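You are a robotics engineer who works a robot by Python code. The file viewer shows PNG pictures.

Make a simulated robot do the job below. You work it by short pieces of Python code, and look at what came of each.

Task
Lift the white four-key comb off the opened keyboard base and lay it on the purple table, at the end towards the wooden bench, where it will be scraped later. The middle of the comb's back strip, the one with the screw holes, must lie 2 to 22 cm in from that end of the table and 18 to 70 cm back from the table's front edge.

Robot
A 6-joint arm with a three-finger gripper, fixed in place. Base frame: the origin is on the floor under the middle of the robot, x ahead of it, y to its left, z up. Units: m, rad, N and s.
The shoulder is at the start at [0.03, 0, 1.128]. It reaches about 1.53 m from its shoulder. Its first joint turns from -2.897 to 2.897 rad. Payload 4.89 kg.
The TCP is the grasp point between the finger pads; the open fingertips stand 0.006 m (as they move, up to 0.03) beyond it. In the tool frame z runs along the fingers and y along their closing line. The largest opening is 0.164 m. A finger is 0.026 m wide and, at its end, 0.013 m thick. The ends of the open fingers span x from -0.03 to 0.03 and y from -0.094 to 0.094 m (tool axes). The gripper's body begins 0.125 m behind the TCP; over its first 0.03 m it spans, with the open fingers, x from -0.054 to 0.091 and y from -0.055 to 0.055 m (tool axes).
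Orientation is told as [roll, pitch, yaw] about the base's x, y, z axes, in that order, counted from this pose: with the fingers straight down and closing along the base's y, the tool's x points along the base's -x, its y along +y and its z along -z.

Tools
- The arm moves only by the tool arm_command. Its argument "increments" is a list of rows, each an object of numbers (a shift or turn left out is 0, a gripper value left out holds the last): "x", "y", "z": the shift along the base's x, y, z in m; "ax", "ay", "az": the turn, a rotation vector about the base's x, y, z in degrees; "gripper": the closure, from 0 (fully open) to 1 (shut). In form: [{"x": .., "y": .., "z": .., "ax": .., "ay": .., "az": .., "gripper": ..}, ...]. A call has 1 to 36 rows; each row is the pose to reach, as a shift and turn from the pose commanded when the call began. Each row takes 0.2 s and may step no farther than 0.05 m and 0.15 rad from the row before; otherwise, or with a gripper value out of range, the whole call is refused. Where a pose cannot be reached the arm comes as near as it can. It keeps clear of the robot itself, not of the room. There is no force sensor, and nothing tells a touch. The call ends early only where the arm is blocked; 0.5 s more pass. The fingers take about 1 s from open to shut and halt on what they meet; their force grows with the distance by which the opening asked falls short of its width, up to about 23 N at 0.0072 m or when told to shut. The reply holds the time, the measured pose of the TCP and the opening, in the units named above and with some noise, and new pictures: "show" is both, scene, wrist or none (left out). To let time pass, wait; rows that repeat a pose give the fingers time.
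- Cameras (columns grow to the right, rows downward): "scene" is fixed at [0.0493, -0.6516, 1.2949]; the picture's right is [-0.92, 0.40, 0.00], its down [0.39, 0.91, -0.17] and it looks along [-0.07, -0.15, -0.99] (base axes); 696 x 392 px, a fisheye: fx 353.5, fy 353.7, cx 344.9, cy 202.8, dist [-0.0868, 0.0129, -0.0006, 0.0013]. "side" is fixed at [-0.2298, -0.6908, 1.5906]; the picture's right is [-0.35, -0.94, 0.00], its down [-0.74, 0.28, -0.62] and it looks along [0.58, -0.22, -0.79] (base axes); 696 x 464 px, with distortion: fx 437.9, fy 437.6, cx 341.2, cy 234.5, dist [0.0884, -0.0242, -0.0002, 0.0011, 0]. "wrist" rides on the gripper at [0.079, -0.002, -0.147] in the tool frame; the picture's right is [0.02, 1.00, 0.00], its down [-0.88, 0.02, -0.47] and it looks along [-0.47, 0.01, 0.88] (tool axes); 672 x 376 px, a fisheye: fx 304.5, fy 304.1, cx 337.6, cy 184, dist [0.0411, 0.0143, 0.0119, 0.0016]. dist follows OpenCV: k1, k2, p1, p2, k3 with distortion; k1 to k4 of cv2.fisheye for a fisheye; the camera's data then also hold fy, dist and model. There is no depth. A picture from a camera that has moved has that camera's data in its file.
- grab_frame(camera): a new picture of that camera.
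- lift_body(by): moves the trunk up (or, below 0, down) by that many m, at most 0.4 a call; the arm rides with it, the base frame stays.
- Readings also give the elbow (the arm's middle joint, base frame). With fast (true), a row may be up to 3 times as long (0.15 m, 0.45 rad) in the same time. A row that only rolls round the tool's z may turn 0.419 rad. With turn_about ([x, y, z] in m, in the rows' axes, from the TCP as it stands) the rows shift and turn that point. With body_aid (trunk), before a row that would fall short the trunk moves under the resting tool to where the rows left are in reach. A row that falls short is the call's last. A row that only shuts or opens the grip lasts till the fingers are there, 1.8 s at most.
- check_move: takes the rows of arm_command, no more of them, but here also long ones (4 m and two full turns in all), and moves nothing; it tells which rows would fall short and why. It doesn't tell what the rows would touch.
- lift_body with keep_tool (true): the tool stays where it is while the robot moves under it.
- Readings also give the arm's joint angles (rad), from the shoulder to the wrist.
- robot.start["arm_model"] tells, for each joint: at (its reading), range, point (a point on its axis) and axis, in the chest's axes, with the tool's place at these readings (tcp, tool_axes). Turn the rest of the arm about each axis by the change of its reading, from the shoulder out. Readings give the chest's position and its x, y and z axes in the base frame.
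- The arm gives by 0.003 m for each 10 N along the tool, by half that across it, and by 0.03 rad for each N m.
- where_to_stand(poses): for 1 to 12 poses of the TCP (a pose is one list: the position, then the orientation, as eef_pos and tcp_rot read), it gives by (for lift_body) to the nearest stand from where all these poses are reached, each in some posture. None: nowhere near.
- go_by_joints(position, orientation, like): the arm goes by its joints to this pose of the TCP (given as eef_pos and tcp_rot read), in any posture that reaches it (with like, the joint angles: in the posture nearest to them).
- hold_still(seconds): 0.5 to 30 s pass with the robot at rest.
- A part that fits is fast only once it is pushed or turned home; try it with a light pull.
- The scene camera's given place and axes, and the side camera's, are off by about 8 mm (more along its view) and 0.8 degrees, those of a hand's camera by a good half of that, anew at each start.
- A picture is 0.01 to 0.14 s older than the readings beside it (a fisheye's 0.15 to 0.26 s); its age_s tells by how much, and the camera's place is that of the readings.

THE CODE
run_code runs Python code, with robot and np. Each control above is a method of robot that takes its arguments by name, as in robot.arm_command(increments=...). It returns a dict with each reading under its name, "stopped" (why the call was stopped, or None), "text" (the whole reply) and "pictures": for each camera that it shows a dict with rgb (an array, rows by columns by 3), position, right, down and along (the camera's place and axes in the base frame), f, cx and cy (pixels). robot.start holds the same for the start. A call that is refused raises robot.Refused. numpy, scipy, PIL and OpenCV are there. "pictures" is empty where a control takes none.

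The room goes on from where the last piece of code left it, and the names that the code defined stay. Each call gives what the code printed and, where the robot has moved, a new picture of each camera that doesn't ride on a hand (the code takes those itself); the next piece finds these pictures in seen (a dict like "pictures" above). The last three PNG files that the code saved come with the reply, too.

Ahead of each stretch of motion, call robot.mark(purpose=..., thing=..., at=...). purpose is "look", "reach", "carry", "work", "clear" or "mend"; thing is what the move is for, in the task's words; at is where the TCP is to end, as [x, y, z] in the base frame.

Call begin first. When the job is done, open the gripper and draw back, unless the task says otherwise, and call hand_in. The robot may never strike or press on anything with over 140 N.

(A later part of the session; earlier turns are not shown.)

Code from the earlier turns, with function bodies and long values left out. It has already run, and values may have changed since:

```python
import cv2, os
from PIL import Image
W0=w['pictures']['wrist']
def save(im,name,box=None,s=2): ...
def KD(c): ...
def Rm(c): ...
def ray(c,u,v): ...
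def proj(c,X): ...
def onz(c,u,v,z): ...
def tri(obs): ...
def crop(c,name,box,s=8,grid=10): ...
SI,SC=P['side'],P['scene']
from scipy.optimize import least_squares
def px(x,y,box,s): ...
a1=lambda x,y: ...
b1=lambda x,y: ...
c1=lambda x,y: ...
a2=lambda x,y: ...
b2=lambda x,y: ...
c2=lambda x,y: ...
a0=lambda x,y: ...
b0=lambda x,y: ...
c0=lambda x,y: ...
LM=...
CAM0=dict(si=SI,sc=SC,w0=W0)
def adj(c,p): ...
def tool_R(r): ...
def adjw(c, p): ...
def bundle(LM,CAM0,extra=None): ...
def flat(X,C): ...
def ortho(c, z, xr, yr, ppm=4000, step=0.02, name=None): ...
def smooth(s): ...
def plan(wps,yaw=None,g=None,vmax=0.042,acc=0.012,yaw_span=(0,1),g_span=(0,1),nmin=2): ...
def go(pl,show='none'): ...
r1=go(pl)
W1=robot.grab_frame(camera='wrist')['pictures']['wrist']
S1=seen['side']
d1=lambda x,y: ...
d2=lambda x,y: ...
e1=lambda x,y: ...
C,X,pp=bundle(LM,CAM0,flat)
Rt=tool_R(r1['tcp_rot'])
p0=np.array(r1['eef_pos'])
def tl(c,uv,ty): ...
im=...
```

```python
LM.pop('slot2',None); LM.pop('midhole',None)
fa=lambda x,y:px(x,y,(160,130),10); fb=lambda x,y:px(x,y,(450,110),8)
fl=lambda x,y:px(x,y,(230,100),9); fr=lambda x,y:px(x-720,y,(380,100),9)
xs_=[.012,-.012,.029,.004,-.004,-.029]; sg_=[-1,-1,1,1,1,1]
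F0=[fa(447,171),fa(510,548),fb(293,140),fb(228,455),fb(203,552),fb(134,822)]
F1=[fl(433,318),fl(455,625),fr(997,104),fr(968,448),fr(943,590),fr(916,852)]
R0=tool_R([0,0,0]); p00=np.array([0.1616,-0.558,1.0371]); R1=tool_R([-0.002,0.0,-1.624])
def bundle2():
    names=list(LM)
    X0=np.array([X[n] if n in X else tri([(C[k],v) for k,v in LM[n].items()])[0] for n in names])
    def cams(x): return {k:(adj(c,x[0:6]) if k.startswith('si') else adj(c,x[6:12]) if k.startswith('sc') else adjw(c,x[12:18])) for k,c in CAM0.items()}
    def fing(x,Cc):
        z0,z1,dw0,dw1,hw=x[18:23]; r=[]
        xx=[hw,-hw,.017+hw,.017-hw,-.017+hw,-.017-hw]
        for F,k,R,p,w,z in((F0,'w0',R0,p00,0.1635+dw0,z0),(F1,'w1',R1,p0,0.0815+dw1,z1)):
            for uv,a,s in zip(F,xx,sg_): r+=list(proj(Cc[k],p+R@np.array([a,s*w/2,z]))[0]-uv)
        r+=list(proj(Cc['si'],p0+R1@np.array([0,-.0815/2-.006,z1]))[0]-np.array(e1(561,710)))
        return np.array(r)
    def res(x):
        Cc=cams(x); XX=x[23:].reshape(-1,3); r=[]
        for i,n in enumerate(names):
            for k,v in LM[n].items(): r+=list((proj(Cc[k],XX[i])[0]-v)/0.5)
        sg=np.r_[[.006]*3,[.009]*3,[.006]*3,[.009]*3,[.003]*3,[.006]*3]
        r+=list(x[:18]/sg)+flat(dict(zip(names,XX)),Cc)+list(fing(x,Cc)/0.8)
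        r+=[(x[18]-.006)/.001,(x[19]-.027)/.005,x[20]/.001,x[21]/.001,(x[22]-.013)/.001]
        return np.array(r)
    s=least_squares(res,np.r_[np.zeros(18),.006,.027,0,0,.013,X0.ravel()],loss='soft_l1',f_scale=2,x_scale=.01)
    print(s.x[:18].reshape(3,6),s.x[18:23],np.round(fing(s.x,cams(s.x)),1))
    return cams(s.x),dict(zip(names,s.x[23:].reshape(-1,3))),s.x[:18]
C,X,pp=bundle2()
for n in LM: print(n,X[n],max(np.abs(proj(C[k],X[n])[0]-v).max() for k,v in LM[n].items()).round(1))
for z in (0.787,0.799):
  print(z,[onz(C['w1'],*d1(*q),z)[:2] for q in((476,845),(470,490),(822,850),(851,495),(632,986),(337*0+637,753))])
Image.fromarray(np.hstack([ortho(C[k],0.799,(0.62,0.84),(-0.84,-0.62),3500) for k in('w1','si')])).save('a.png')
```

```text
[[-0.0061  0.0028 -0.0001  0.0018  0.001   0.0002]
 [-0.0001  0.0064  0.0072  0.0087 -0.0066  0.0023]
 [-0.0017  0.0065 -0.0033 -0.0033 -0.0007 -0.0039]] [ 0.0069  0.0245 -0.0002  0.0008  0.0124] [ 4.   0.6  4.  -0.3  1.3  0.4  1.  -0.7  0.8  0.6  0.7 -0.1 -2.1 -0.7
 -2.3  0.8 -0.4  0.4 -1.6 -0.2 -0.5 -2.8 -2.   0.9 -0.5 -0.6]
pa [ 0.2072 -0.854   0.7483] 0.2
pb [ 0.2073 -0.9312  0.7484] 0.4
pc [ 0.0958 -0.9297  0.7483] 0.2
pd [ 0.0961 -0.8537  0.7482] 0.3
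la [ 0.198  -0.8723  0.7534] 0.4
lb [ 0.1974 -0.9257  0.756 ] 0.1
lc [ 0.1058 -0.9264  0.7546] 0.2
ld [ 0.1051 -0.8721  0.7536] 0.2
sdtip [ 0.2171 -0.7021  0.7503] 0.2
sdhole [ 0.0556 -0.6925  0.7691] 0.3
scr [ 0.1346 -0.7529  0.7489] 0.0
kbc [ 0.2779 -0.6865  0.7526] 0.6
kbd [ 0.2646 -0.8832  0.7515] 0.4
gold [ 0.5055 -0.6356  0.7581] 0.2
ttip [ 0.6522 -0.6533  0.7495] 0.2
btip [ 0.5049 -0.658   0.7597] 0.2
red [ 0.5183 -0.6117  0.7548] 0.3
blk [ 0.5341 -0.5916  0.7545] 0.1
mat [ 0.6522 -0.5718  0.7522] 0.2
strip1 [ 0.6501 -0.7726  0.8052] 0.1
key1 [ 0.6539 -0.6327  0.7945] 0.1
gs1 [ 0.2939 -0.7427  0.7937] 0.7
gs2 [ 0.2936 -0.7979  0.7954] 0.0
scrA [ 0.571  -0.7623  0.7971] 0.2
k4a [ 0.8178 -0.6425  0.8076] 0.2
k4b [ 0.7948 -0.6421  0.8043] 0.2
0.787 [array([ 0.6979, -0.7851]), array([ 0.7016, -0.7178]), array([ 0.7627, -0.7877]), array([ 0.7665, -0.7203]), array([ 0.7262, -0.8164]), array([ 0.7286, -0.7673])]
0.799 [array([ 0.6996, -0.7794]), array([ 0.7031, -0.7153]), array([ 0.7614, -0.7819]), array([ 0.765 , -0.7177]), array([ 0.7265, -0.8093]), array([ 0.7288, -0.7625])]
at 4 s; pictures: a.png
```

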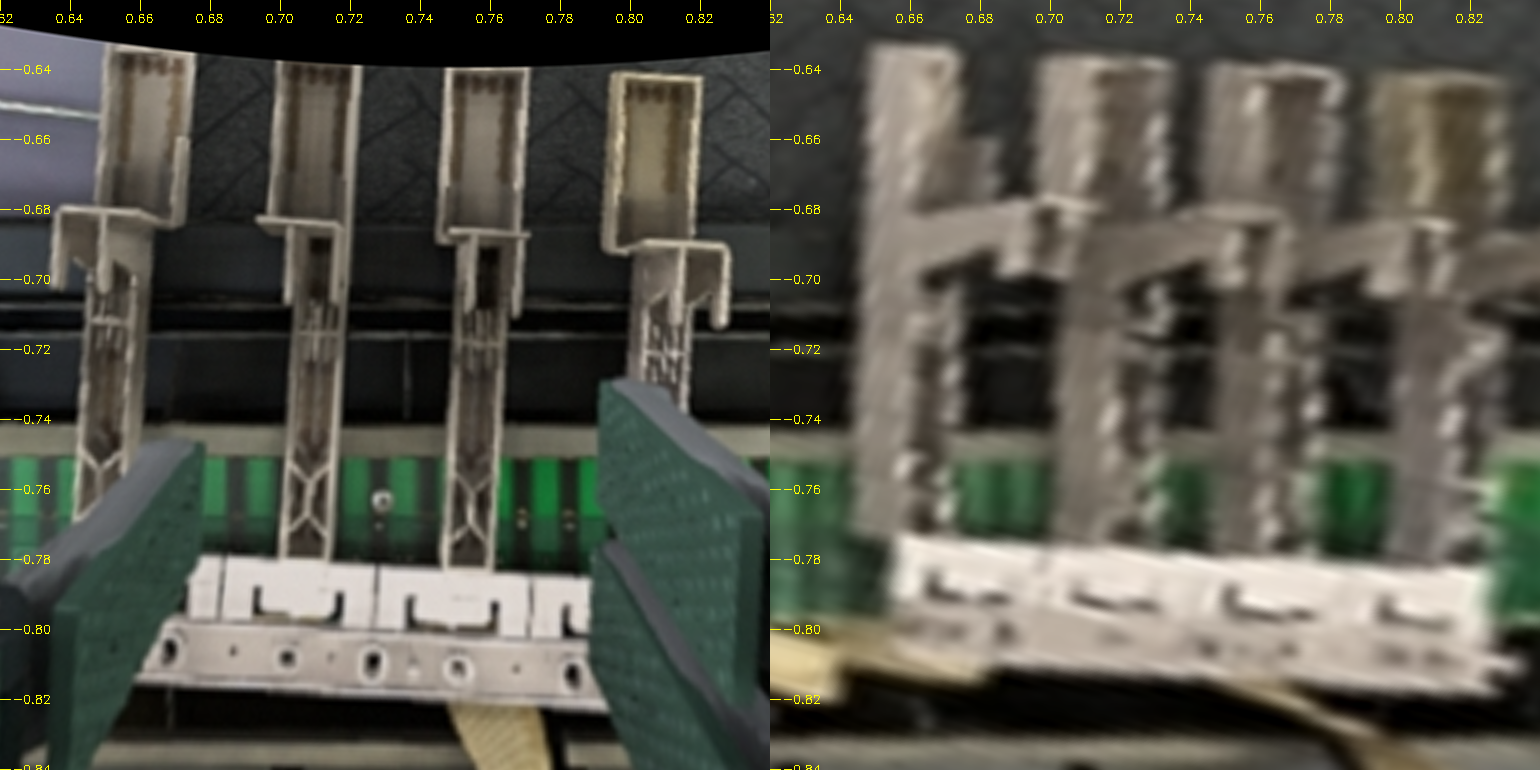

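```python
robot.mark(purpose='reach',thing='white four-key comb',at=[0.732,-0.738,0.845])
r2=go(plan([(0.732,-0.738,0.845)]))
g=robot.grab_frame(camera='wrist'); W2=g['pictures']['wrist']
print({a:b for a,b in W2.items() if a!='rgb'})
save(W2['rgb'],'wrist.png',s=2)
S2=robot.grab_frame(camera='side')['pictures']['side']
crop(S2,'c.png',(170,80,290,190),9)
```

```text
time_s: 5.1
eef_pos: [0.7327, -0.7391, 0.8448]
tcp_rot: [-0.002, 0.0, -1.621]
width: 0.0815
joint angles: [0.81, 0.953, 0.0, 2.217, -0.002, 1.573, 0.812]
elbow: [0.3627, -0.349, 1.4726]
joints allow a turn about the tool's z of: [2.094, -3.665]
trunk travel left (down, up): [-0.175, 0.215]
chest position: [-0.0007, -0.0009, 1.128]
chest axes: [[1.0, 0.0, 0.0], [0.0, 1.0, 0.0], [0.0, 0.0, 1.0]]
{'position': array([ 0.7343, -0.6616,  0.9925]), 'right': array([ 0.9996, -0.0286, -0.0019]), 'down': array([-0.0244, -0.8813,  0.472 ]), 'along': array([-0.0152, -0.4717, -0.8817]), 'f': 304.5, 'cx': 337.6, 'cy': 184.0, 'fy': 304.1, 'dist': array([0.0411, 0.0143, 0.0119, 0.0016]), 'model': 'fisheye', 'age_s': 0.205}
at 5 s; pictures: scene, side, wrist.png, c.png
```

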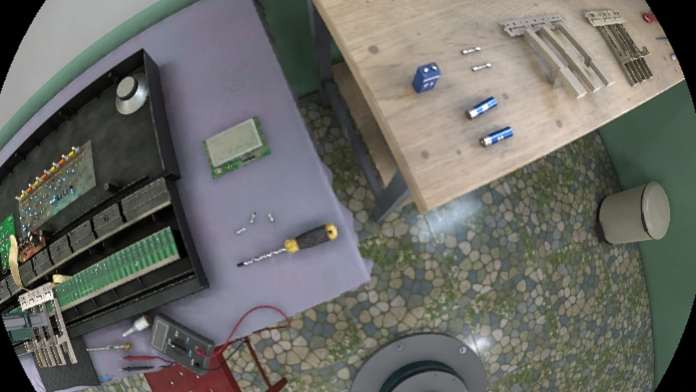

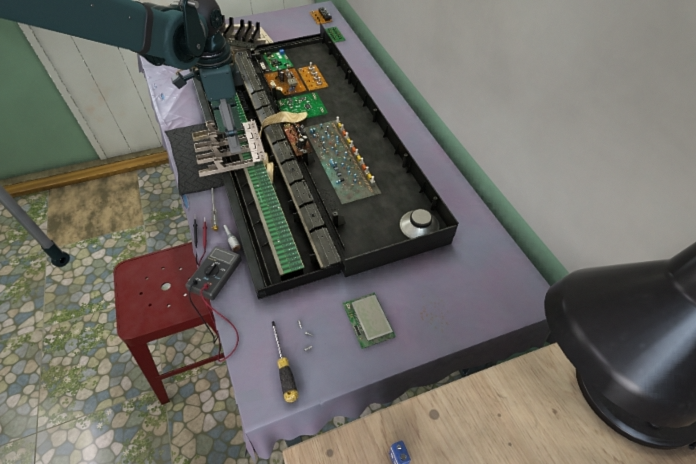

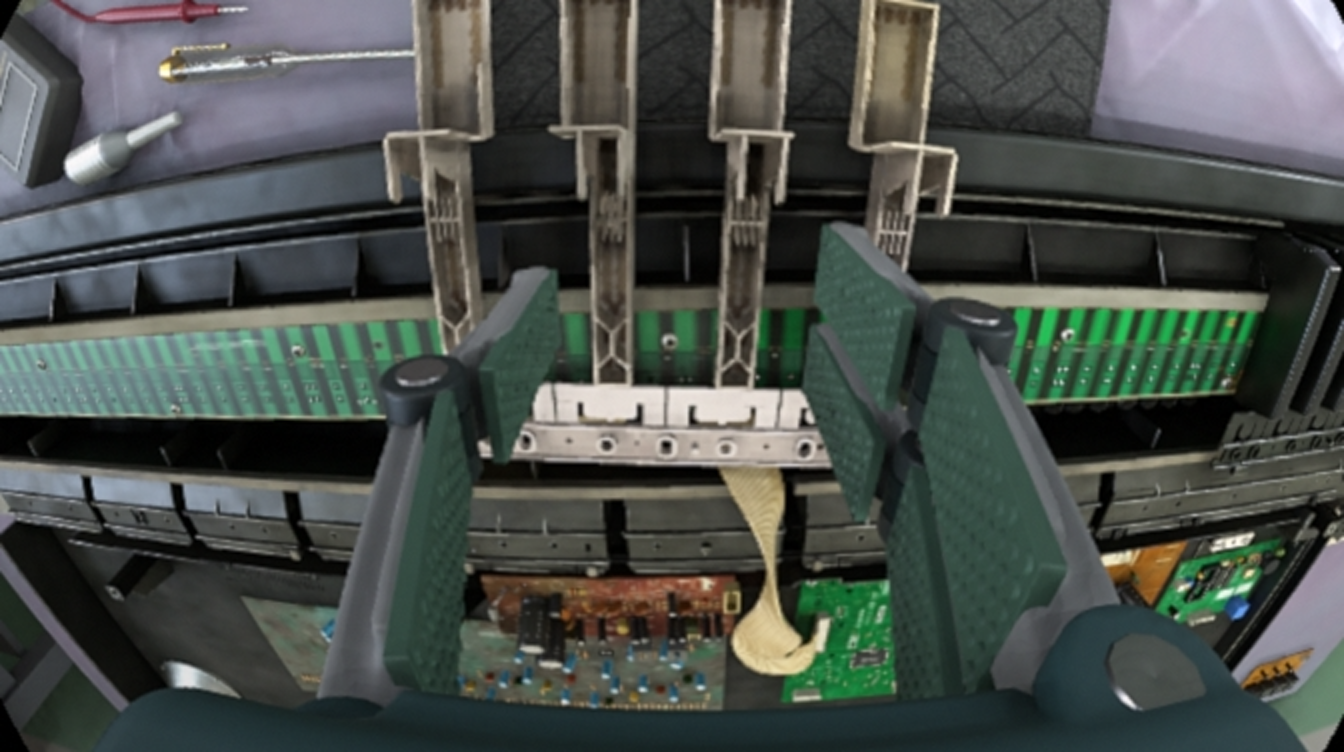

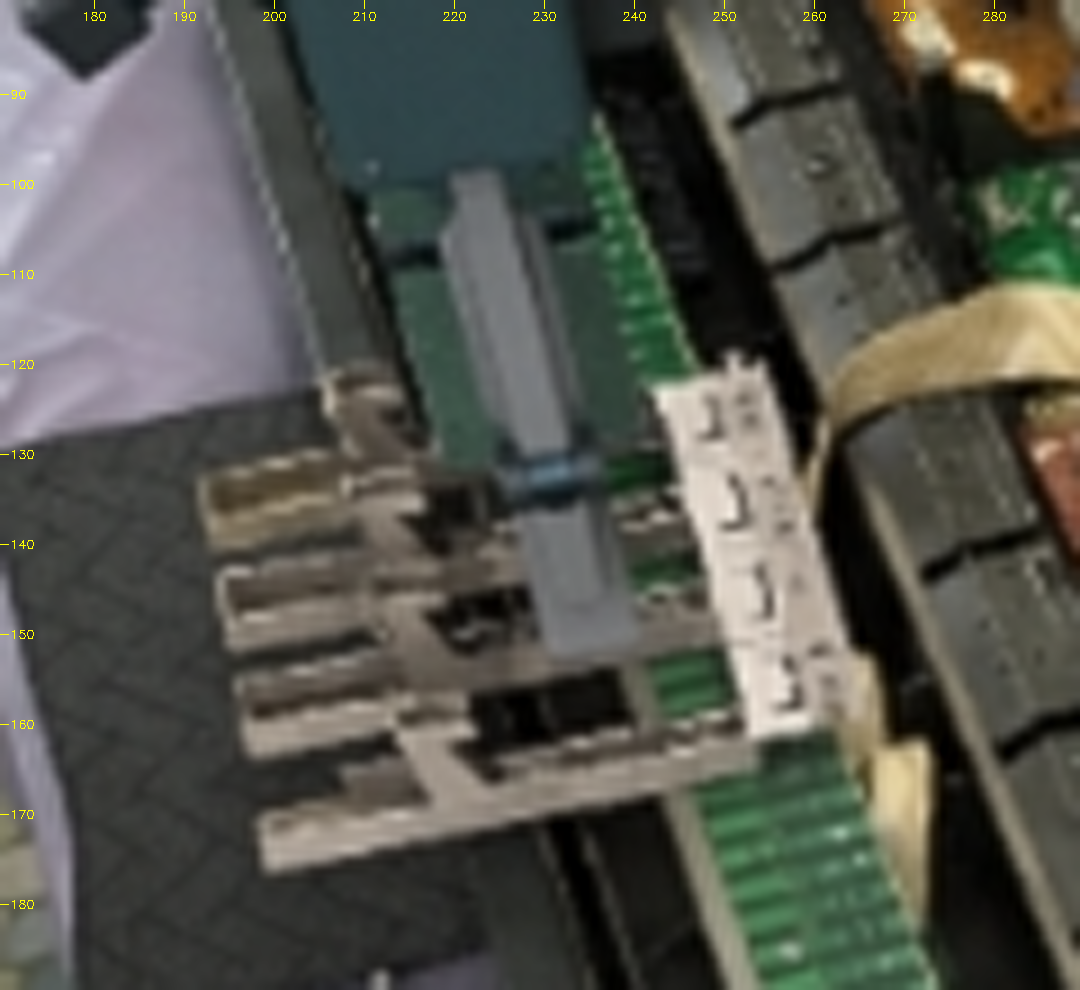

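```python
crop(W2,'a.png',(185,0,485,240),4.5)
# plane-sweep between the two hand pictures on chosen patches
C['w2']=adjw(W2,pp[12:18])
def patch(c,z,xr,yr,ppm=2000):
    XX,YY=np.meshgrid(np.arange(xr[0],xr[1],1/ppm),np.arange(yr[0],yr[1],1/ppm))
    uv=proj(c,np.stack([XX.ravel(),YY.ravel(),np.full(XX.size,z)],1)).astype(np.float32)
    return cv2.remap(c['rgb'],uv[:,0].reshape(XX.shape),uv[:,1].reshape(XX.shape),cv2.INTER_CUBIC).astype(np.float32).mean(2)
def track(ca,cb,uv,r=7):
    best=None
    for z in np.arange(0.73,0.85,0.004):
        Xp=onz(ca,*uv,z); h=r*np.linalg.norm(Xp-ca['position'])/304
        A=patch(ca,z,(Xp[0]-h,Xp[0]+h),(Xp[1]-h,Xp[1]+h),4000); B=patch(cb,z,(Xp[0]-h-.003,Xp[0]+h+.003),(Xp[1]-h-.003,Xp[1]+h+.003),4000)
        m=cv2.matchTemplate(B,A,cv2.TM_CCOEFF_NORMED); _,v,_,l=cv2.minMaxLoc(m)
        if best is None or v>best[0]: best=(v,proj(cb,Xp+np.array([l[0]/4000-.003,l[1]/4000-.003,0]))[0])
    return best
pts={'screwL':d2(1040,938),'screwL2':d2(298,993),'screwL3':d2(680,1106),'screwM':d1(637,753),'screwR':(514,149.5),'screwR2':(592,174),
 'holeL':d1(324,974),'holeM':d1(632,986),'holeR':d1(933,993),'Y2':d1(517,760),'Y3':d1(785,765),'rib1':d1(165,487),'rib4':d1(1113,516),'k4a':d1(1200,45),
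 'gold':d2(697,196),'red':d2(745,42),'btip':d2(712,324),'hook1':d1(62,305),'hook4':d1(1225,345),'mat':(525,62)}
TR={}
for n,uv in pts.items():
    v,q=track(C['w1'],C['w2'],uv,5); TR[n]=(uv,q); print(n,round(v,2),np.round(q,1),*tri([(C['w1'],uv),(C['w2'],q)]))
```

```text
screwL 0.94 [148.6 174.9] [ 0.5684 -0.7639  0.7931] [array([0., 0.]), array([-0. , -0.1])]
screwL2 0.94 [ 19.8 181.2] [ 0.3786 -0.7652  0.792 ] [array([0.1, 0.2]), array([-0.1, -0.3])]
screwL3 0.94 [ 87.  203.5] [ 0.4754 -0.7939  0.7911] [array([0.1, 0.1]), array([-0.1, -0.1])]
screwM 0.94 [333.9 169.6] [ 0.7274 -0.7669  0.7878] [array([-1.3, -0.1]), array([1.6, 0.1])]
screwR 0.98 [533.7 166.7] [ 0.93   -0.7845  0.7476] [array([-0.6,  0.8]), array([ 0.7, -0.9])]
screwR2 0.98 [613.6 190.5] [ 1.0698 -0.8183  0.7458] [array([-0.3,  0.5]), array([ 0.4, -0.6])]
holeL 0.86 [262.6 220.1] [ 0.6689 -0.8027  0.8032] [array([-0.7, -0.3]), array([0.8, 0.3])]
holeM 0.98 [332.8 222.8] [ 0.7252 -0.811   0.796 ] [array([-1.3, -0.1]), array([1.5, 0.1])]
holeR 0.9 [401.8 223.8] [ 0.7848 -0.8209  0.7855] [array([-1.3,  0.4]), array([ 1.5, -0.4])]
Y2 0.95 [305.8 171.1] [ 0.7063 -0.765   0.7938] [array([-1.2, -0.4]), array([1.5, 0.4])]
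Y3 0.93 [368.6 173.7] [ 0.7537 -0.7679  0.7932] [array([-1.5,  0.2]), array([ 1.7, -0.3])]
rib1 0.76 [222.3 109.6] [ 0.659  -0.7076  0.8202] [array([0., 0.]), array([-0. , -0.1])]
rib4 0.77 [445.9 115.7] [ 0.8206 -0.7309  0.7598] [array([-0.8,  1. ]), array([ 1. , -1.1])]
k4a 0.93 [467.8   4.2] [ 0.8437 -0.6376  0.7302] [array([0. , 0.1]), array([-0. , -0.1])]
gold 0.98 [84.2 34.4] [ 0.5075 -0.6369  0.7607] [array([0.1, 0.9]), array([-0.1, -1.1])]
red 0.5 [92.4  5.6] [ 0.5188 -0.6131  0.7559] [array([-0. ,  1.3]), array([ 0. , -1.5])]
btip 0.99 [88.1 58.3] [ 0.5036 -0.6587  0.758 ] [array([0.1, 0.7]), array([-0.1, -0.8])]
hook1 0.95 [194.   67.6] [ 0.6542 -0.6775  0.8403] [array([0.2, 0.7]), array([-0.2, -0.9])]
hook4 0.98 [476.   76.8] [ 0.8319 -0.6938  0.7843] [array([-0.3,  0.9]), array([ 0.4, -1.1])]
mat 0.89 [547.1  67.5] [ 0.9551 -0.6882  0.7019] [array([-0.1,  0.5]), array([ 0.1, -0.6])]
at 5 s; pictures: a.png
```

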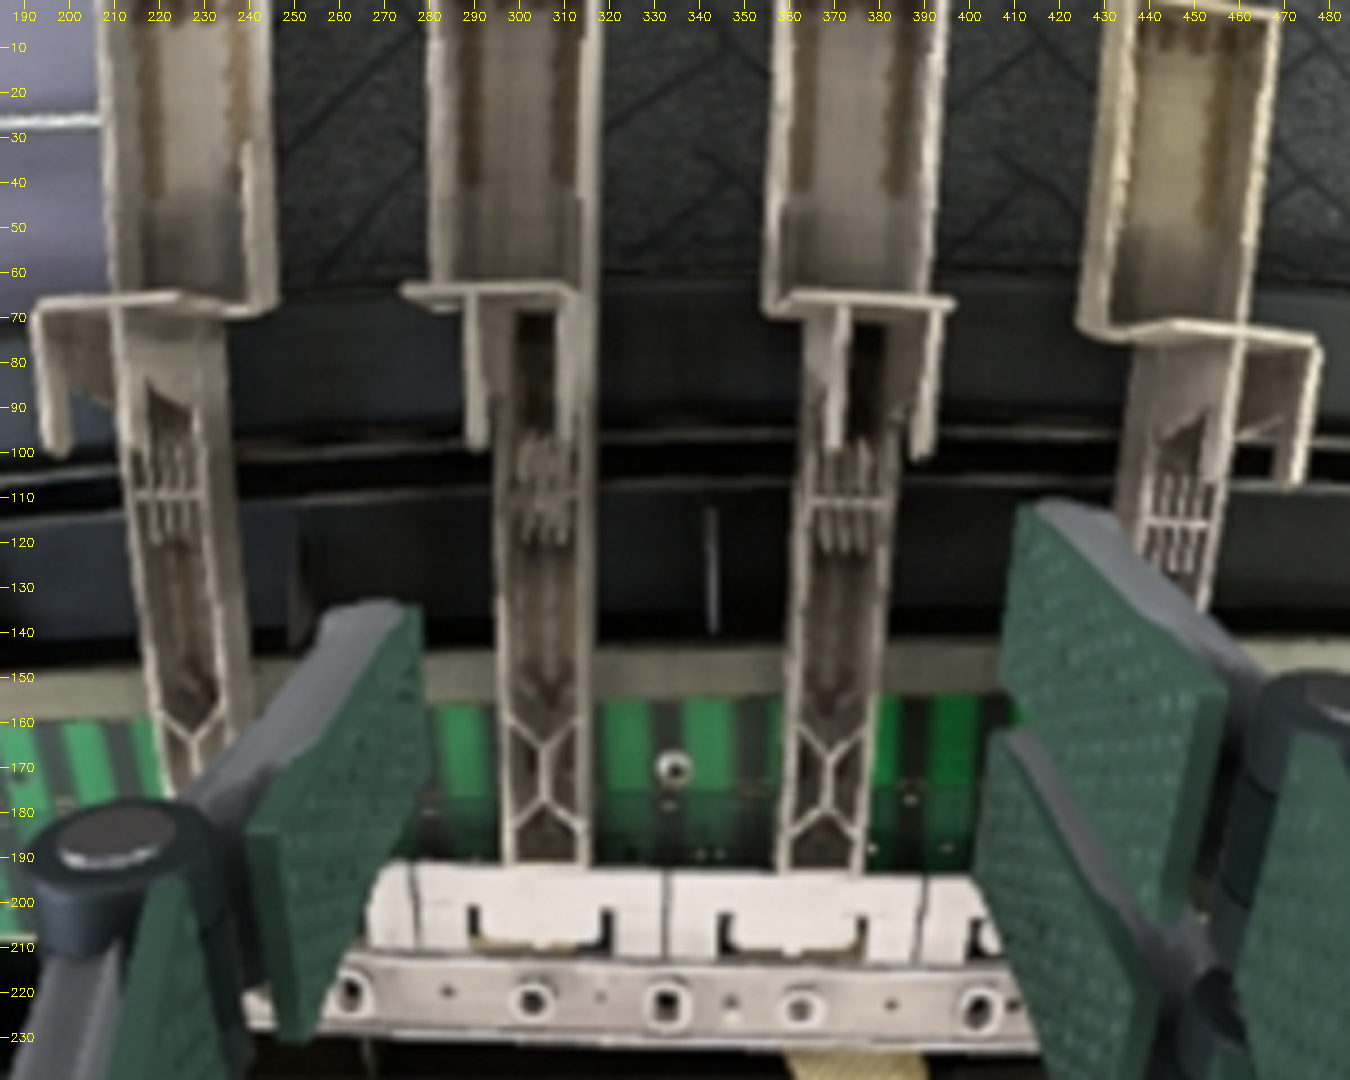

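```python
CAM0['w2']=W2
for n,(a,b) in TR.items():
    if n in('red','mat','rib1','rib4'): continue
    m={'screwL':'scrA','gold':'gold','btip':'btip'}.get(n,'t_'+n)
    LM.setdefault(m,{}); LM[m]['w1']=tuple(a); LM[m]['w2']=tuple(b)
e2=lambda x,y:px(x,y,(170,80),9)
def bundle3(usef=1.0):
    names=list(LM)
    X0=np.array([X[n] if n in X else tri([(C[k],v) for k,v in LM[n].items()])[0] for n in names])
    wi={'w0':0,'w1':1,'w2':2}
    def cams(x):
        o={'si':adj(SI,x[0:6]),'sc':adj(SC,x[6:12])}
        for k,i in wi.items(): o[k]=adj(adjw(CAM0[k],x[12:18]),x[23+6*i:29+6*i])
        return o
    # hand camera in the tool frame
    Rs=[tool_R([0,0,0]),tool_R([-.005,.001,-1.624]),tool_R([-.002,0,-1.621])]
    Ct=dict(W0); Ct['position']=np.array([0.079,-0.002,-0.147])
    A=np.mean([Rm(CAM0[k])@R for k,R in zip(wi,Rs)],0); U,_,V=np.linalg.svd(A); A=U@V
    Ct['right'],Ct['down'],Ct['along']=A
    def fing(x,Cc):
        z0,z1,dw0,dw1,hw=x[18:23]; r=[]; ct=adjw(Ct,x[12:18])
        xx=[hw,-hw,.017+hw,.017-hw,-.017+hw,-.017-hw]
        for F,w,z in((F0,0.1635+dw0,z0),(F1,0.0815+dw1,z1)):
            for uv,a,s in zip(F,xx,sg_): r+=list(proj(ct,np.array([a,s*w/2,z]))[0]-uv)
        r+=list(proj(Cc['si'],np.array([.7325,-.7388,.8898])+R1@np.array([0,-.0815/2-.006,z1]))[0]-np.array(e1(561,710)))
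        r+=list(proj(Cc['si'],np.array([.7325,-.7388,.8448])+R1@np.array([0,-.0815/2-.006,z1]))[0]-np.array(e2(594,650)))
        return np.array(r)
    def res(x):
        Cc=cams(x); XX=x[41:].reshape(-1,3); r=[]; D=dict(zip(names,XX))
        for i,n in enumerate(names):
            for k,v in LM[n].items(): r+=list((proj(Cc[k],XX[i])[0]-v)/(0.3 if n.startswith('t_') else 0.5))
        sg=np.r_[[.006]*3,[.009]*3,[.006]*3,[.009]*3,[.003]*3,[.006]*3]
        f=fing(x,Cc); r+=list(x[:18]/sg)+flat(D,Cc)+list(f[:24]*usef/1.2)+list(f[24:]/.6)
        r+=[(D[n][2]-D['scrA'][2])/.0005 for n in D if n.startswith('t_screw')]+[(D['ttip'][2]-D['sdtip'][2])/.003]
        r+=list(x[23:41]/np.tile([.0007]*3+[.003]*3,3))
        r+=[(x[18]-.006)/.001,(x[19]-.027)/.003,x[20]/.001,x[21]/.001,(x[22]-.013)/.001]
        return np.array(r)
    s=least_squares(res,np.r_[np.zeros(18),.006,.027,0,0,.013,np.zeros(18),X0.ravel()],loss='soft_l1',f_scale=2,x_scale=.01,max_nfev=40)
    print(s.x[:18].reshape(3,6),s.x[18:23],s.x[23:41].reshape(3,6),np.round(fing(s.x,cams(s.x)),1),sep='\n')
    return cams(s.x),dict(zip(names,s.x[41:].reshape(-1,3))),s.x[:18],adjw(Ct,s.x[12:18])
for uf in (0.0,1.0):
    C,X,pp,CT=bundle3(uf)
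    for n in LM:
        if n.startswith('t_') or n in('pa','sdtip','scr','ttip','scrA','gs1','strip1','key1','k4a'): print(n,X[n],max(np.abs(proj(C[k],X[n])[0]-v).max() for k,v in LM[n].items()).round(1))
```

```text
[[-0.007   0.003  -0.0012  0.0036  0.0033 -0.0005]
 [-0.0009  0.0071  0.0047  0.0103 -0.0043  0.0017]
 [-0.0002  0.0036 -0.0011 -0.0024  0.0003 -0.0019]]
[ 0.006   0.0308 -0.     -0.      0.013 ]
[[ 0.0001 -0.0001  0.     -0.001   0.0002  0.0011]
 [-0.0005 -0.0007 -0.0018  0.      0.0027  0.0002]
 [ 0.0007  0.0007  0.0025 -0.0008 -0.0039 -0.0008]]
[-5.2  3.6 -4.2  4.7 -2.4  2.  -3.3  3.7 -3.   3.3 -3.6  4.7 -3.   0.7
 -3.   3.4 -4.2  1.5 -5.3  2.2 -3.9 -2.3 -5.3  2.6  0.  -0.4 -0.1 -0. ]
pa [ 0.2055 -0.8531  0.7435] 0.2
sdtip [ 0.2155 -0.7008  0.7455] 0.3
scr [ 0.1327 -0.7517  0.7444] 0.0
ttip [ 0.6506 -0.6521  0.7453] 0.2
strip1 [ 0.6497 -0.7718  0.7999] 0.1
key1 [ 0.6538 -0.6315  0.7892] 0.1
gs1 [ 0.2932 -0.7416  0.788 ] 0.5
scrA [ 0.5711 -0.7616  0.7908] 0.2
k4a [ 0.819  -0.6416  0.8014] 0.2
t_screwL2 [ 0.3846 -0.7619  0.7908] 0.1
t_screwL3 [ 0.4809 -0.7901  0.7908] 0.1
t_screwM [ 0.7294 -0.7627  0.7908] 0.0
t_screwR [ 0.8989 -0.7631  0.7908] 0.1
t_screwR2 [ 1.0137 -0.7907  0.7908] 0.1
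t_holeL [ 0.6721 -0.7981  0.8048] 0.2
t_holeM [ 0.7274 -0.802   0.8045] 0.1
t_holeR [ 0.7817 -0.8047  0.8049] 0.0
t_Y2 [ 0.7081 -0.7637  0.79  ] 0.1
t_Y3 [ 0.7542 -0.7596  0.8053] 0.0
t_k4a [ 0.8194 -0.6427  0.7967] 0.0
t_hook1 [ 0.6526 -0.6764  0.8294] 0.0
t_hook4 [ 0.8145 -0.6867  0.8278] 0.0
[[-0.0038  0.0027 -0.0025  0.0015  0.0027  0.0007]
 [ 0.0006  0.006   0.0054  0.0086 -0.0048  0.0029]
 [-0.0026  0.0058 -0.0019 -0.0021 -0.0005 -0.0035]]
[0.0063 0.0283 0.0001 0.0004 0.0123]
[[ 0.0001 -0.      0.     -0.0003  0.0002  0.0013]
 [-0.0005 -0.0006 -0.0018  0.0004  0.0027  0.0004]
 [ 0.0007  0.0008  0.0029 -0.0005 -0.0041 -0.0007]]
[-0.2  0.6 -0.  -0.1  0.3 -0.1 -0.1 -0.8 -0.3  0.8 -0.4  0.3  0.4 -0.3
  0.1  0.9  0.6  0.8 -0.6 -0.3  0.5 -2.8 -0.9  0.5 -0.2 -0.4 -0.3  0. ]
pa [ 0.2065 -0.8535  0.7485] 0.2
sdtip [ 0.2162 -0.7023  0.7502] 0.2
scr [ 0.134  -0.7529  0.7492] 0.1
ttip [ 0.6485 -0.6534  0.7498] 0.2
strip1 [ 0.6478 -0.7723  0.8042] 0.0
key1 [ 0.6515 -0.6329  0.7935] 0.1
gs1 [ 0.2936 -0.7427  0.7922] 0.5
scrA [ 0.5698 -0.7622  0.795 ] 0.2
k4a [ 0.8152 -0.6428  0.8059] 0.2
t_screwL2 [ 0.3846 -0.7627  0.795 ] 0.1
t_screwL3 [ 0.4804 -0.7905  0.795 ] 0.1
t_screwM [ 0.7269 -0.7629  0.795 ] 0.0
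t_screwR [ 0.8946 -0.7631  0.7949] 0.1
t_screwR2 [ 1.008  -0.7902  0.7949] 0.1
t_holeL [ 0.6701 -0.7982  0.8088] 0.2
t_holeM [ 0.7249 -0.8019  0.8085] 0.1
t_holeR [ 0.7787 -0.8044  0.8089] 0.0
t_Y2 [ 0.7057 -0.764   0.7941] 0.1
t_Y3 [ 0.7514 -0.7599  0.8093] 0.0
t_k4a [ 0.8158 -0.644   0.8008] 0.0
t_hook1 [ 0.6506 -0.6776  0.8332] 0.0
t_hook4 [ 0.8111 -0.6876  0.8315] 0.0
at 5 s; pictures: none, as the robot has not moved
```

```python
gs=[robot.grab_frame(camera='wrist')['pictures']['wrist'] for i in range(5)]
for g in gs: print(g['position'],g['along'],g['age_s'])
W3=dict(gs[-1])
W3['position']=np.mean([g['position'] for g in gs],0)
A=np.mean([Rm(g) for g in gs],0);U,_,V=np.linalg.svd(A);W3['right'],W3['down'],W3['along']=U@V
def shift(ia,ib,uv,r=9):
    a=cv2.getRectSubPix(ia.mean(2).astype(np.float32),(2*r+1,2*r+1),tuple(map(float,uv))); b=cv2.getRectSubPix(ib.mean(2).astype(np.float32),(2*r+21,2*r+21),tuple(map(float,uv)))
    a=cv2.resize(a,None,fx=5,fy=5,interpolation=cv2.INTER_CUBIC);b=cv2.resize(b,None,fx=5,fy=5,interpolation=cv2.INTER_CUBIC)
    _,v,_,l=cv2.minMaxLoc(cv2.matchTemplate(b,a,cv2.TM_CCOEFF_NORMED)); return np.array(l)/5-10,v
for n,(a,b) in TR.items(): print(n,*shift(W2['rgb'],W3['rgb'],b))
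save(W3['rgb'],'wrist.png',s=2)
```

```text
[ 0.7343 -0.6616  0.9925] [-0.0152 -0.4717 -0.8817] 0.205
[ 0.7343 -0.6616  0.9925] [-0.0152 -0.4717 -0.8817] 0.205
[ 0.7343 -0.6616  0.9925] [-0.0152 -0.4717 -0.8817] 0.205
[ 0.7343 -0.6616  0.9925] [-0.0152 -0.4717 -0.8817] 0.205
[ 0.7343 -0.6616  0.9925] [-0.0152 -0.4717 -0.8817] 0.205
screwL [0. 0.] 0.998795747756958
screwL2 [0. 0.] 0.9949268698692322
screwL3 [0. 0.] 0.9998519420623779
screwM [0. 0.] 0.9995713829994202
screwR [0. 0.] 0.9994502067565918
screwR2 [0. 0.] 0.999687135219574
holeL [0. 0.] 0.9987280964851379
holeM [0. 0.] 0.9954919219017029
holeR [0. 0.] 0.9957510232925415
Y2 [0. 0.] 0.996341347694397
Y3 [0. 0.] 0.9978958368301392
rib1 [0. 0.] 0.9957191944122314
rib4 [0. 0.] 0.9972779750823975
k4a [0. 0.] 0.9996773600578308
gold [0. 0.] 0.999458909034729
red [0. 0.] 0.9996688961982727
btip [0. 0.] 0.9996928572654724
hook1 [0. 0.] 0.9998181462287903
hook4 [0. 0.] 0.9998708963394165
mat [0. 0.] 0.999363124370575
at 5 s; pictures: wrist.png
```

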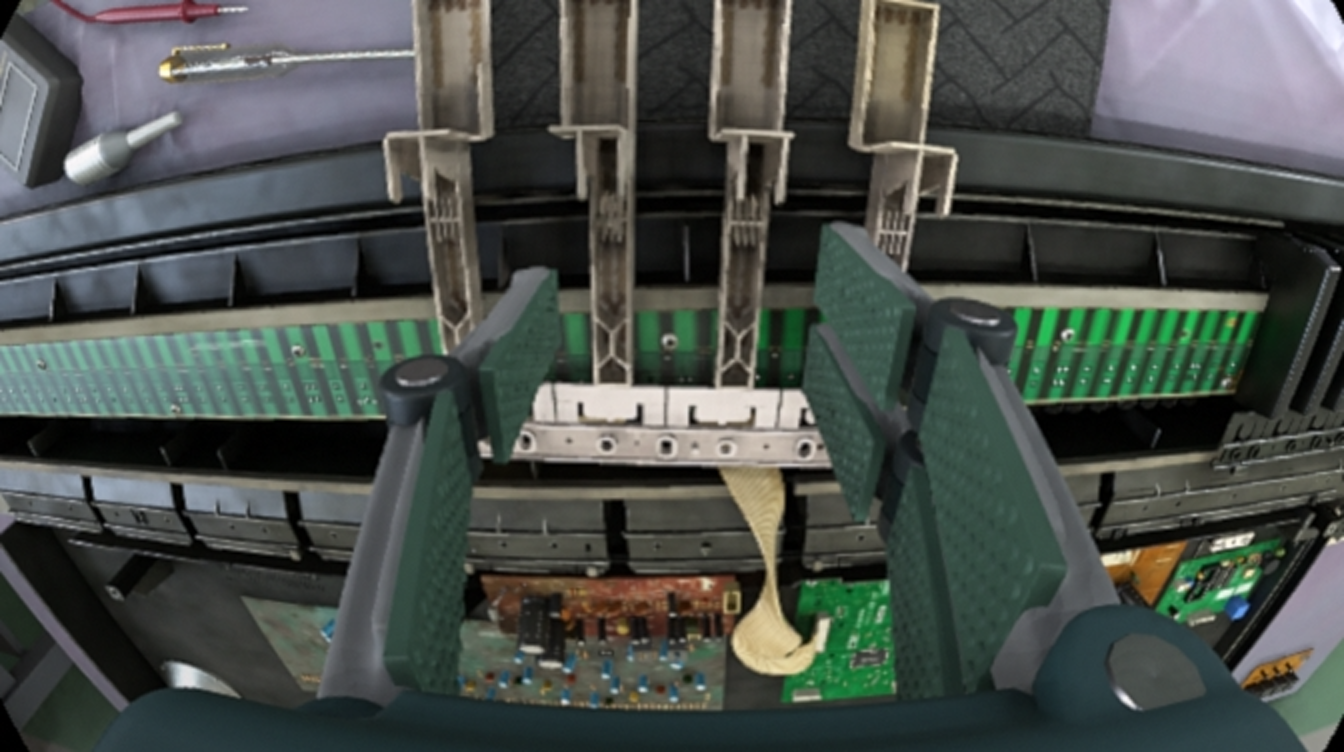

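```python
h=robot.hold_still(seconds=0.5); print(h['text'])
W3=robot.grab_frame(camera='wrist')['pictures']['wrist']; print(W3['position'],W3['along'],W3['age_s'])
SH={}
for n,(a,b) in TR.items():
    SH[n]=shift(W2['rgb'],W3['rgb'],b)[0]; print(n,SH[n])
save(W3['rgb'],'wrist.png',s=2)
```

```text
time_s: 5.6
eef_pos: [0.7333, -0.7383, 0.8458]
tcp_rot: [-0.002, 0.002, -1.621]
width: 0.0815
joint angles: [0.81, 0.953, 0.0, 2.215, 0.0, 1.573, 0.812]
elbow: [0.3627, -0.349, 1.4726]
trunk travel left (down, up): [-0.175, 0.215]
chest position: [-0.0007, -0.0009, 1.128]
chest axes: [[1.0, 0.0, 0.0], [0.0, 1.0, 0.0], [0.0, 0.0, 1.0]]
[ 0.7344 -0.6617  0.993 ] [-0.0153 -0.4714 -0.8818] 0.183
screwL [-2.2  1.6]
screwL2 [-2.2  1.6]
screwL3 [-2.   1.6]
screwM [0.  1.8]
screwR [2.6 1.6]
screwR2 [2.6 1.8]
holeL [-1.   2.6]
holeM [0.  2.6]
holeR [1.  2.4]
Y2 [-0.2  2. ]
Y3 [0.6 2.2]
rib1 [-1.6  1. ]
rib4 [2.  1.2]
k4a [ 2.6 -0.6]
gold [-2.6  0. ]
red [-2.6 -0.2]
btip [-2.8  0.4]
hook1 [-2.4  0.6]
hook4 [2.8 0.6]
mat [2.6 0.4]
at 6 s; pictures: scene, side, wrist.png
```

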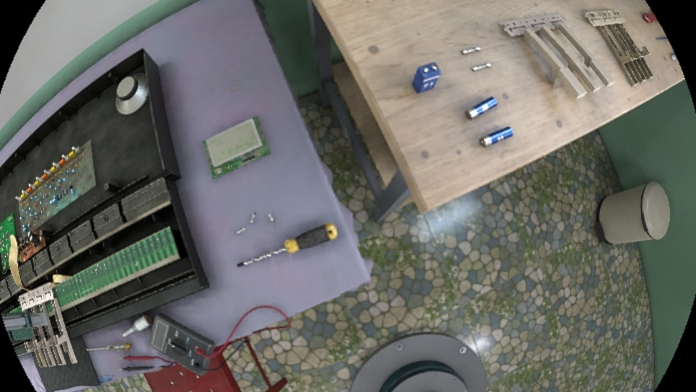

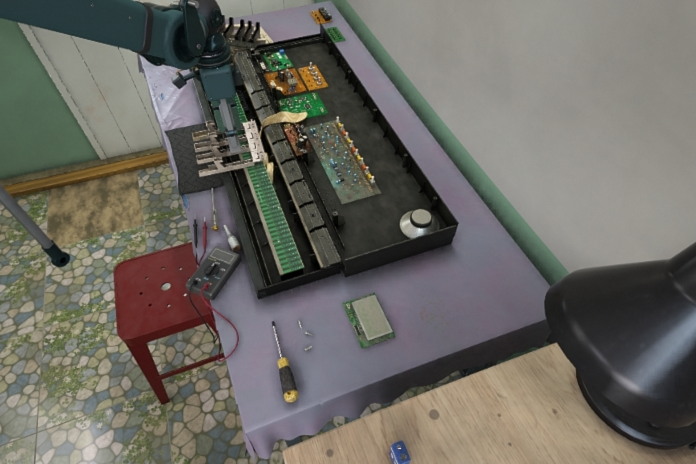

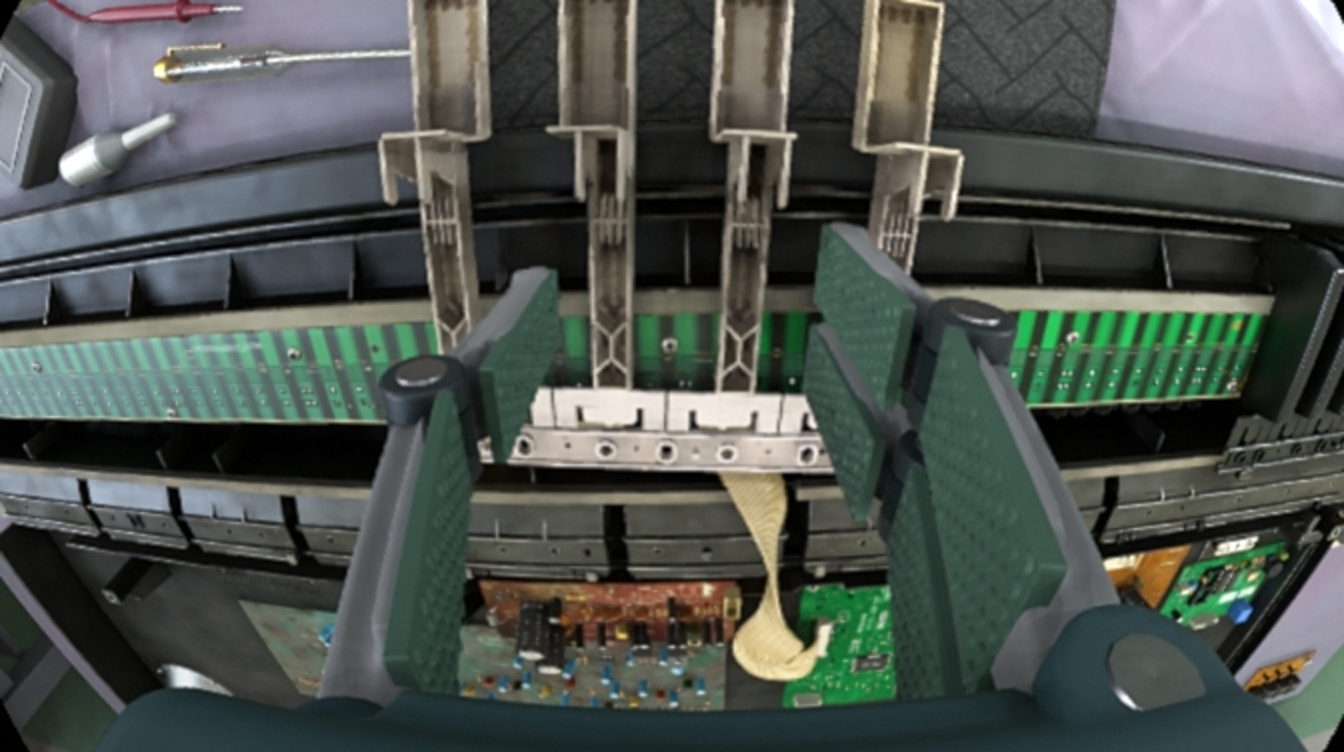

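```python
CAM0['w2']=W3
for n,(a,b) in TR.items():
    if n in('red','mat','rib1','rib4'): continue
    m={'screwL':'scrA','gold':'gold','btip':'btip'}.get(n,'t_'+n)
    LM[m]['w2']=tuple(b+SH[n])
W1b=dict(W1); W1b['position']=W1['position']+np.array([-0.003,0.001,0.001]); CAM0['w1']=W1b
C,X,pp,CT=bundle3(1.0)
for n in LM:
    if n.startswith('t_') or n in('pa','sdtip','scr','ttip','scrA','gs1','strip1','key1','k4a'): print(n,X[n],max(np.abs(proj(C[k],X[n])[0]-v).max() for k,v in LM[n].items()).round(1))
im=ortho(C['w2'],0.807,(0.62,0.84),(-0.84,-0.62),4500)
def mk(im,p,col): cv2.circle(im,(int((p[0]-.62)*4500),int((-.62-p[1])*4500)),4,col,-1)
for a,s in zip(xs_,sg_):
    for t in (0,.013): mk(im,np.array([.7328,-.7387,0])+tool_R([0,0,-1.622])@np.array([a,s*(.0408+t),0]),(255,0,0))
Image.fromarray(im).save('a.png')
```

```text
[[-0.0036  0.0022 -0.0029  0.0026  0.0023  0.0006]
 [ 0.0005  0.0058  0.0051  0.0095 -0.0057  0.0028]
 [-0.003   0.0056 -0.0018 -0.0032  0.0014 -0.0025]]
[0.0063 0.0282 0.     0.0003 0.0123]
[[ 0.0001 -0.0001  0.0001 -0.001   0.0002  0.0012]
 [ 0.0008 -0.001  -0.0007 -0.0001  0.0011  0.0004]
 [-0.0006  0.0012  0.0009 -0.0004 -0.0038 -0.0013]]
[-0.2  0.8 -0.   0.   0.3 -0.1 -0.1 -0.9 -0.2  0.6 -0.4  0.1  0.3 -0.2
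  0.1  1.   0.6  0.8 -0.5 -0.3  0.5 -2.9 -0.9  0.5 -0.1 -0.4 -0.2  0. ]
pa [ 0.2067 -0.8531  0.7484] 0.2
sdtip [ 0.2163 -0.7019  0.7508] 0.2
scr [ 0.1343 -0.7525  0.7494] 0.1
ttip [ 0.6482 -0.6531  0.7506] 0.2
strip1 [ 0.6472 -0.7719  0.805 ] 0.0
key1 [ 0.6506 -0.6327  0.7947] 0.1
gs1 [ 0.2933 -0.7422  0.7931] 0.6
scrA [ 0.5686 -0.7617  0.7966] 0.2
k4a [ 0.8143 -0.6424  0.8071] 0.2
t_screwL2 [ 0.3844 -0.7622  0.7966] 0.0
t_screwL3 [ 0.4796 -0.7899  0.7965] 0.1
t_screwM [ 0.7256 -0.7627  0.7965] 0.1
t_screwR [ 0.8941 -0.7631  0.7965] 0.1
t_screwR2 [ 1.0084 -0.7907  0.7965] 0.1
t_holeL [ 0.669  -0.7974  0.8113] 0.1
t_holeM [ 0.7237 -0.8016  0.8103] 0.1
t_holeR [ 0.7778 -0.8049  0.8096] 0.0
t_Y2 [ 0.7046 -0.7636  0.7962] 0.0
t_Y3 [ 0.7501 -0.7592  0.812 ] 0.1
t_k4a [ 0.8136 -0.6439  0.8058] 0.1
t_hook1 [ 0.6484 -0.6773  0.8326] 0.1
t_hook4 [ 0.8093 -0.6871  0.8348] 0.0
at 6 s; pictures: a.png
```

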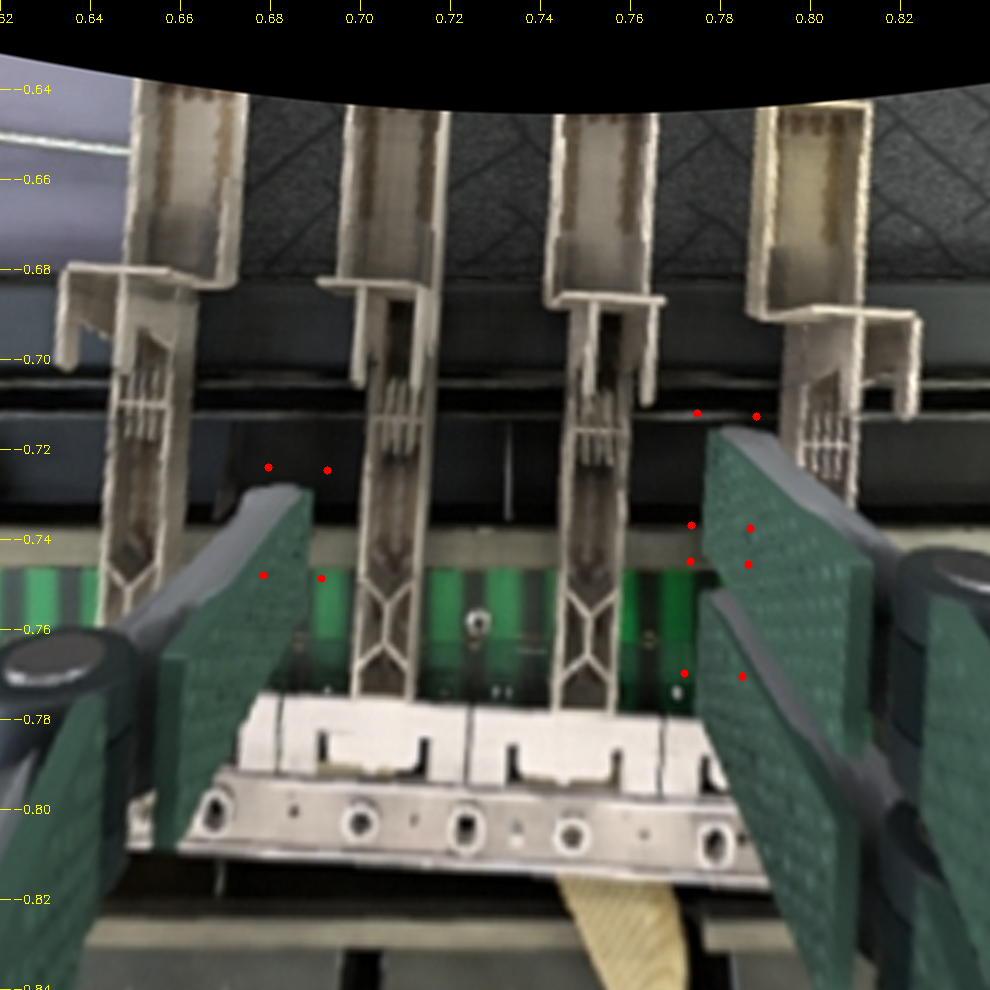

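```python
robot.mark(purpose='reach',thing='white four-key comb',at=[0.729,-0.738,0.827])
rows,new=plan([(0.729,-0.738,0.827)],acc=0.006)
last=dict(rows[-1]); last['gripper']=0.68
new['g']=0.68
r3=go((rows+[last],new))
import time; time.sleep(0.4)
W4=robot.grab_frame(camera='wrist')['pictures']['wrist']
save(W4['rgb'],'wrist.png',s=2)
S3=robot.grab_frame(camera='side')['pictures']['side']
crop(S3,'c.png',(170,80,290,190),9)
```

```text
time_s: 7.8
eef_pos: [0.7302, -0.7393, 0.8284]
tcp_rot: [-0.002, 0.002, -1.621]
width: 0.0579
joint angles: [0.813, 0.969, 0.0, 2.238, 0.0, 1.573, 0.81]
elbow: [0.3665, -0.3558, 1.4623]
joints allow a turn about the tool's z of: [2.094, -3.665]
trunk travel left (down, up): [-0.175, 0.215]
chest position: [-0.0007, -0.0009, 1.128]
chest axes: [[1.0, 0.0, 0.0], [0.0, 1.0, 0.0], [0.0, 0.0, 1.0]]
at 8 s; pictures: scene, side, wrist.png, c.png
```

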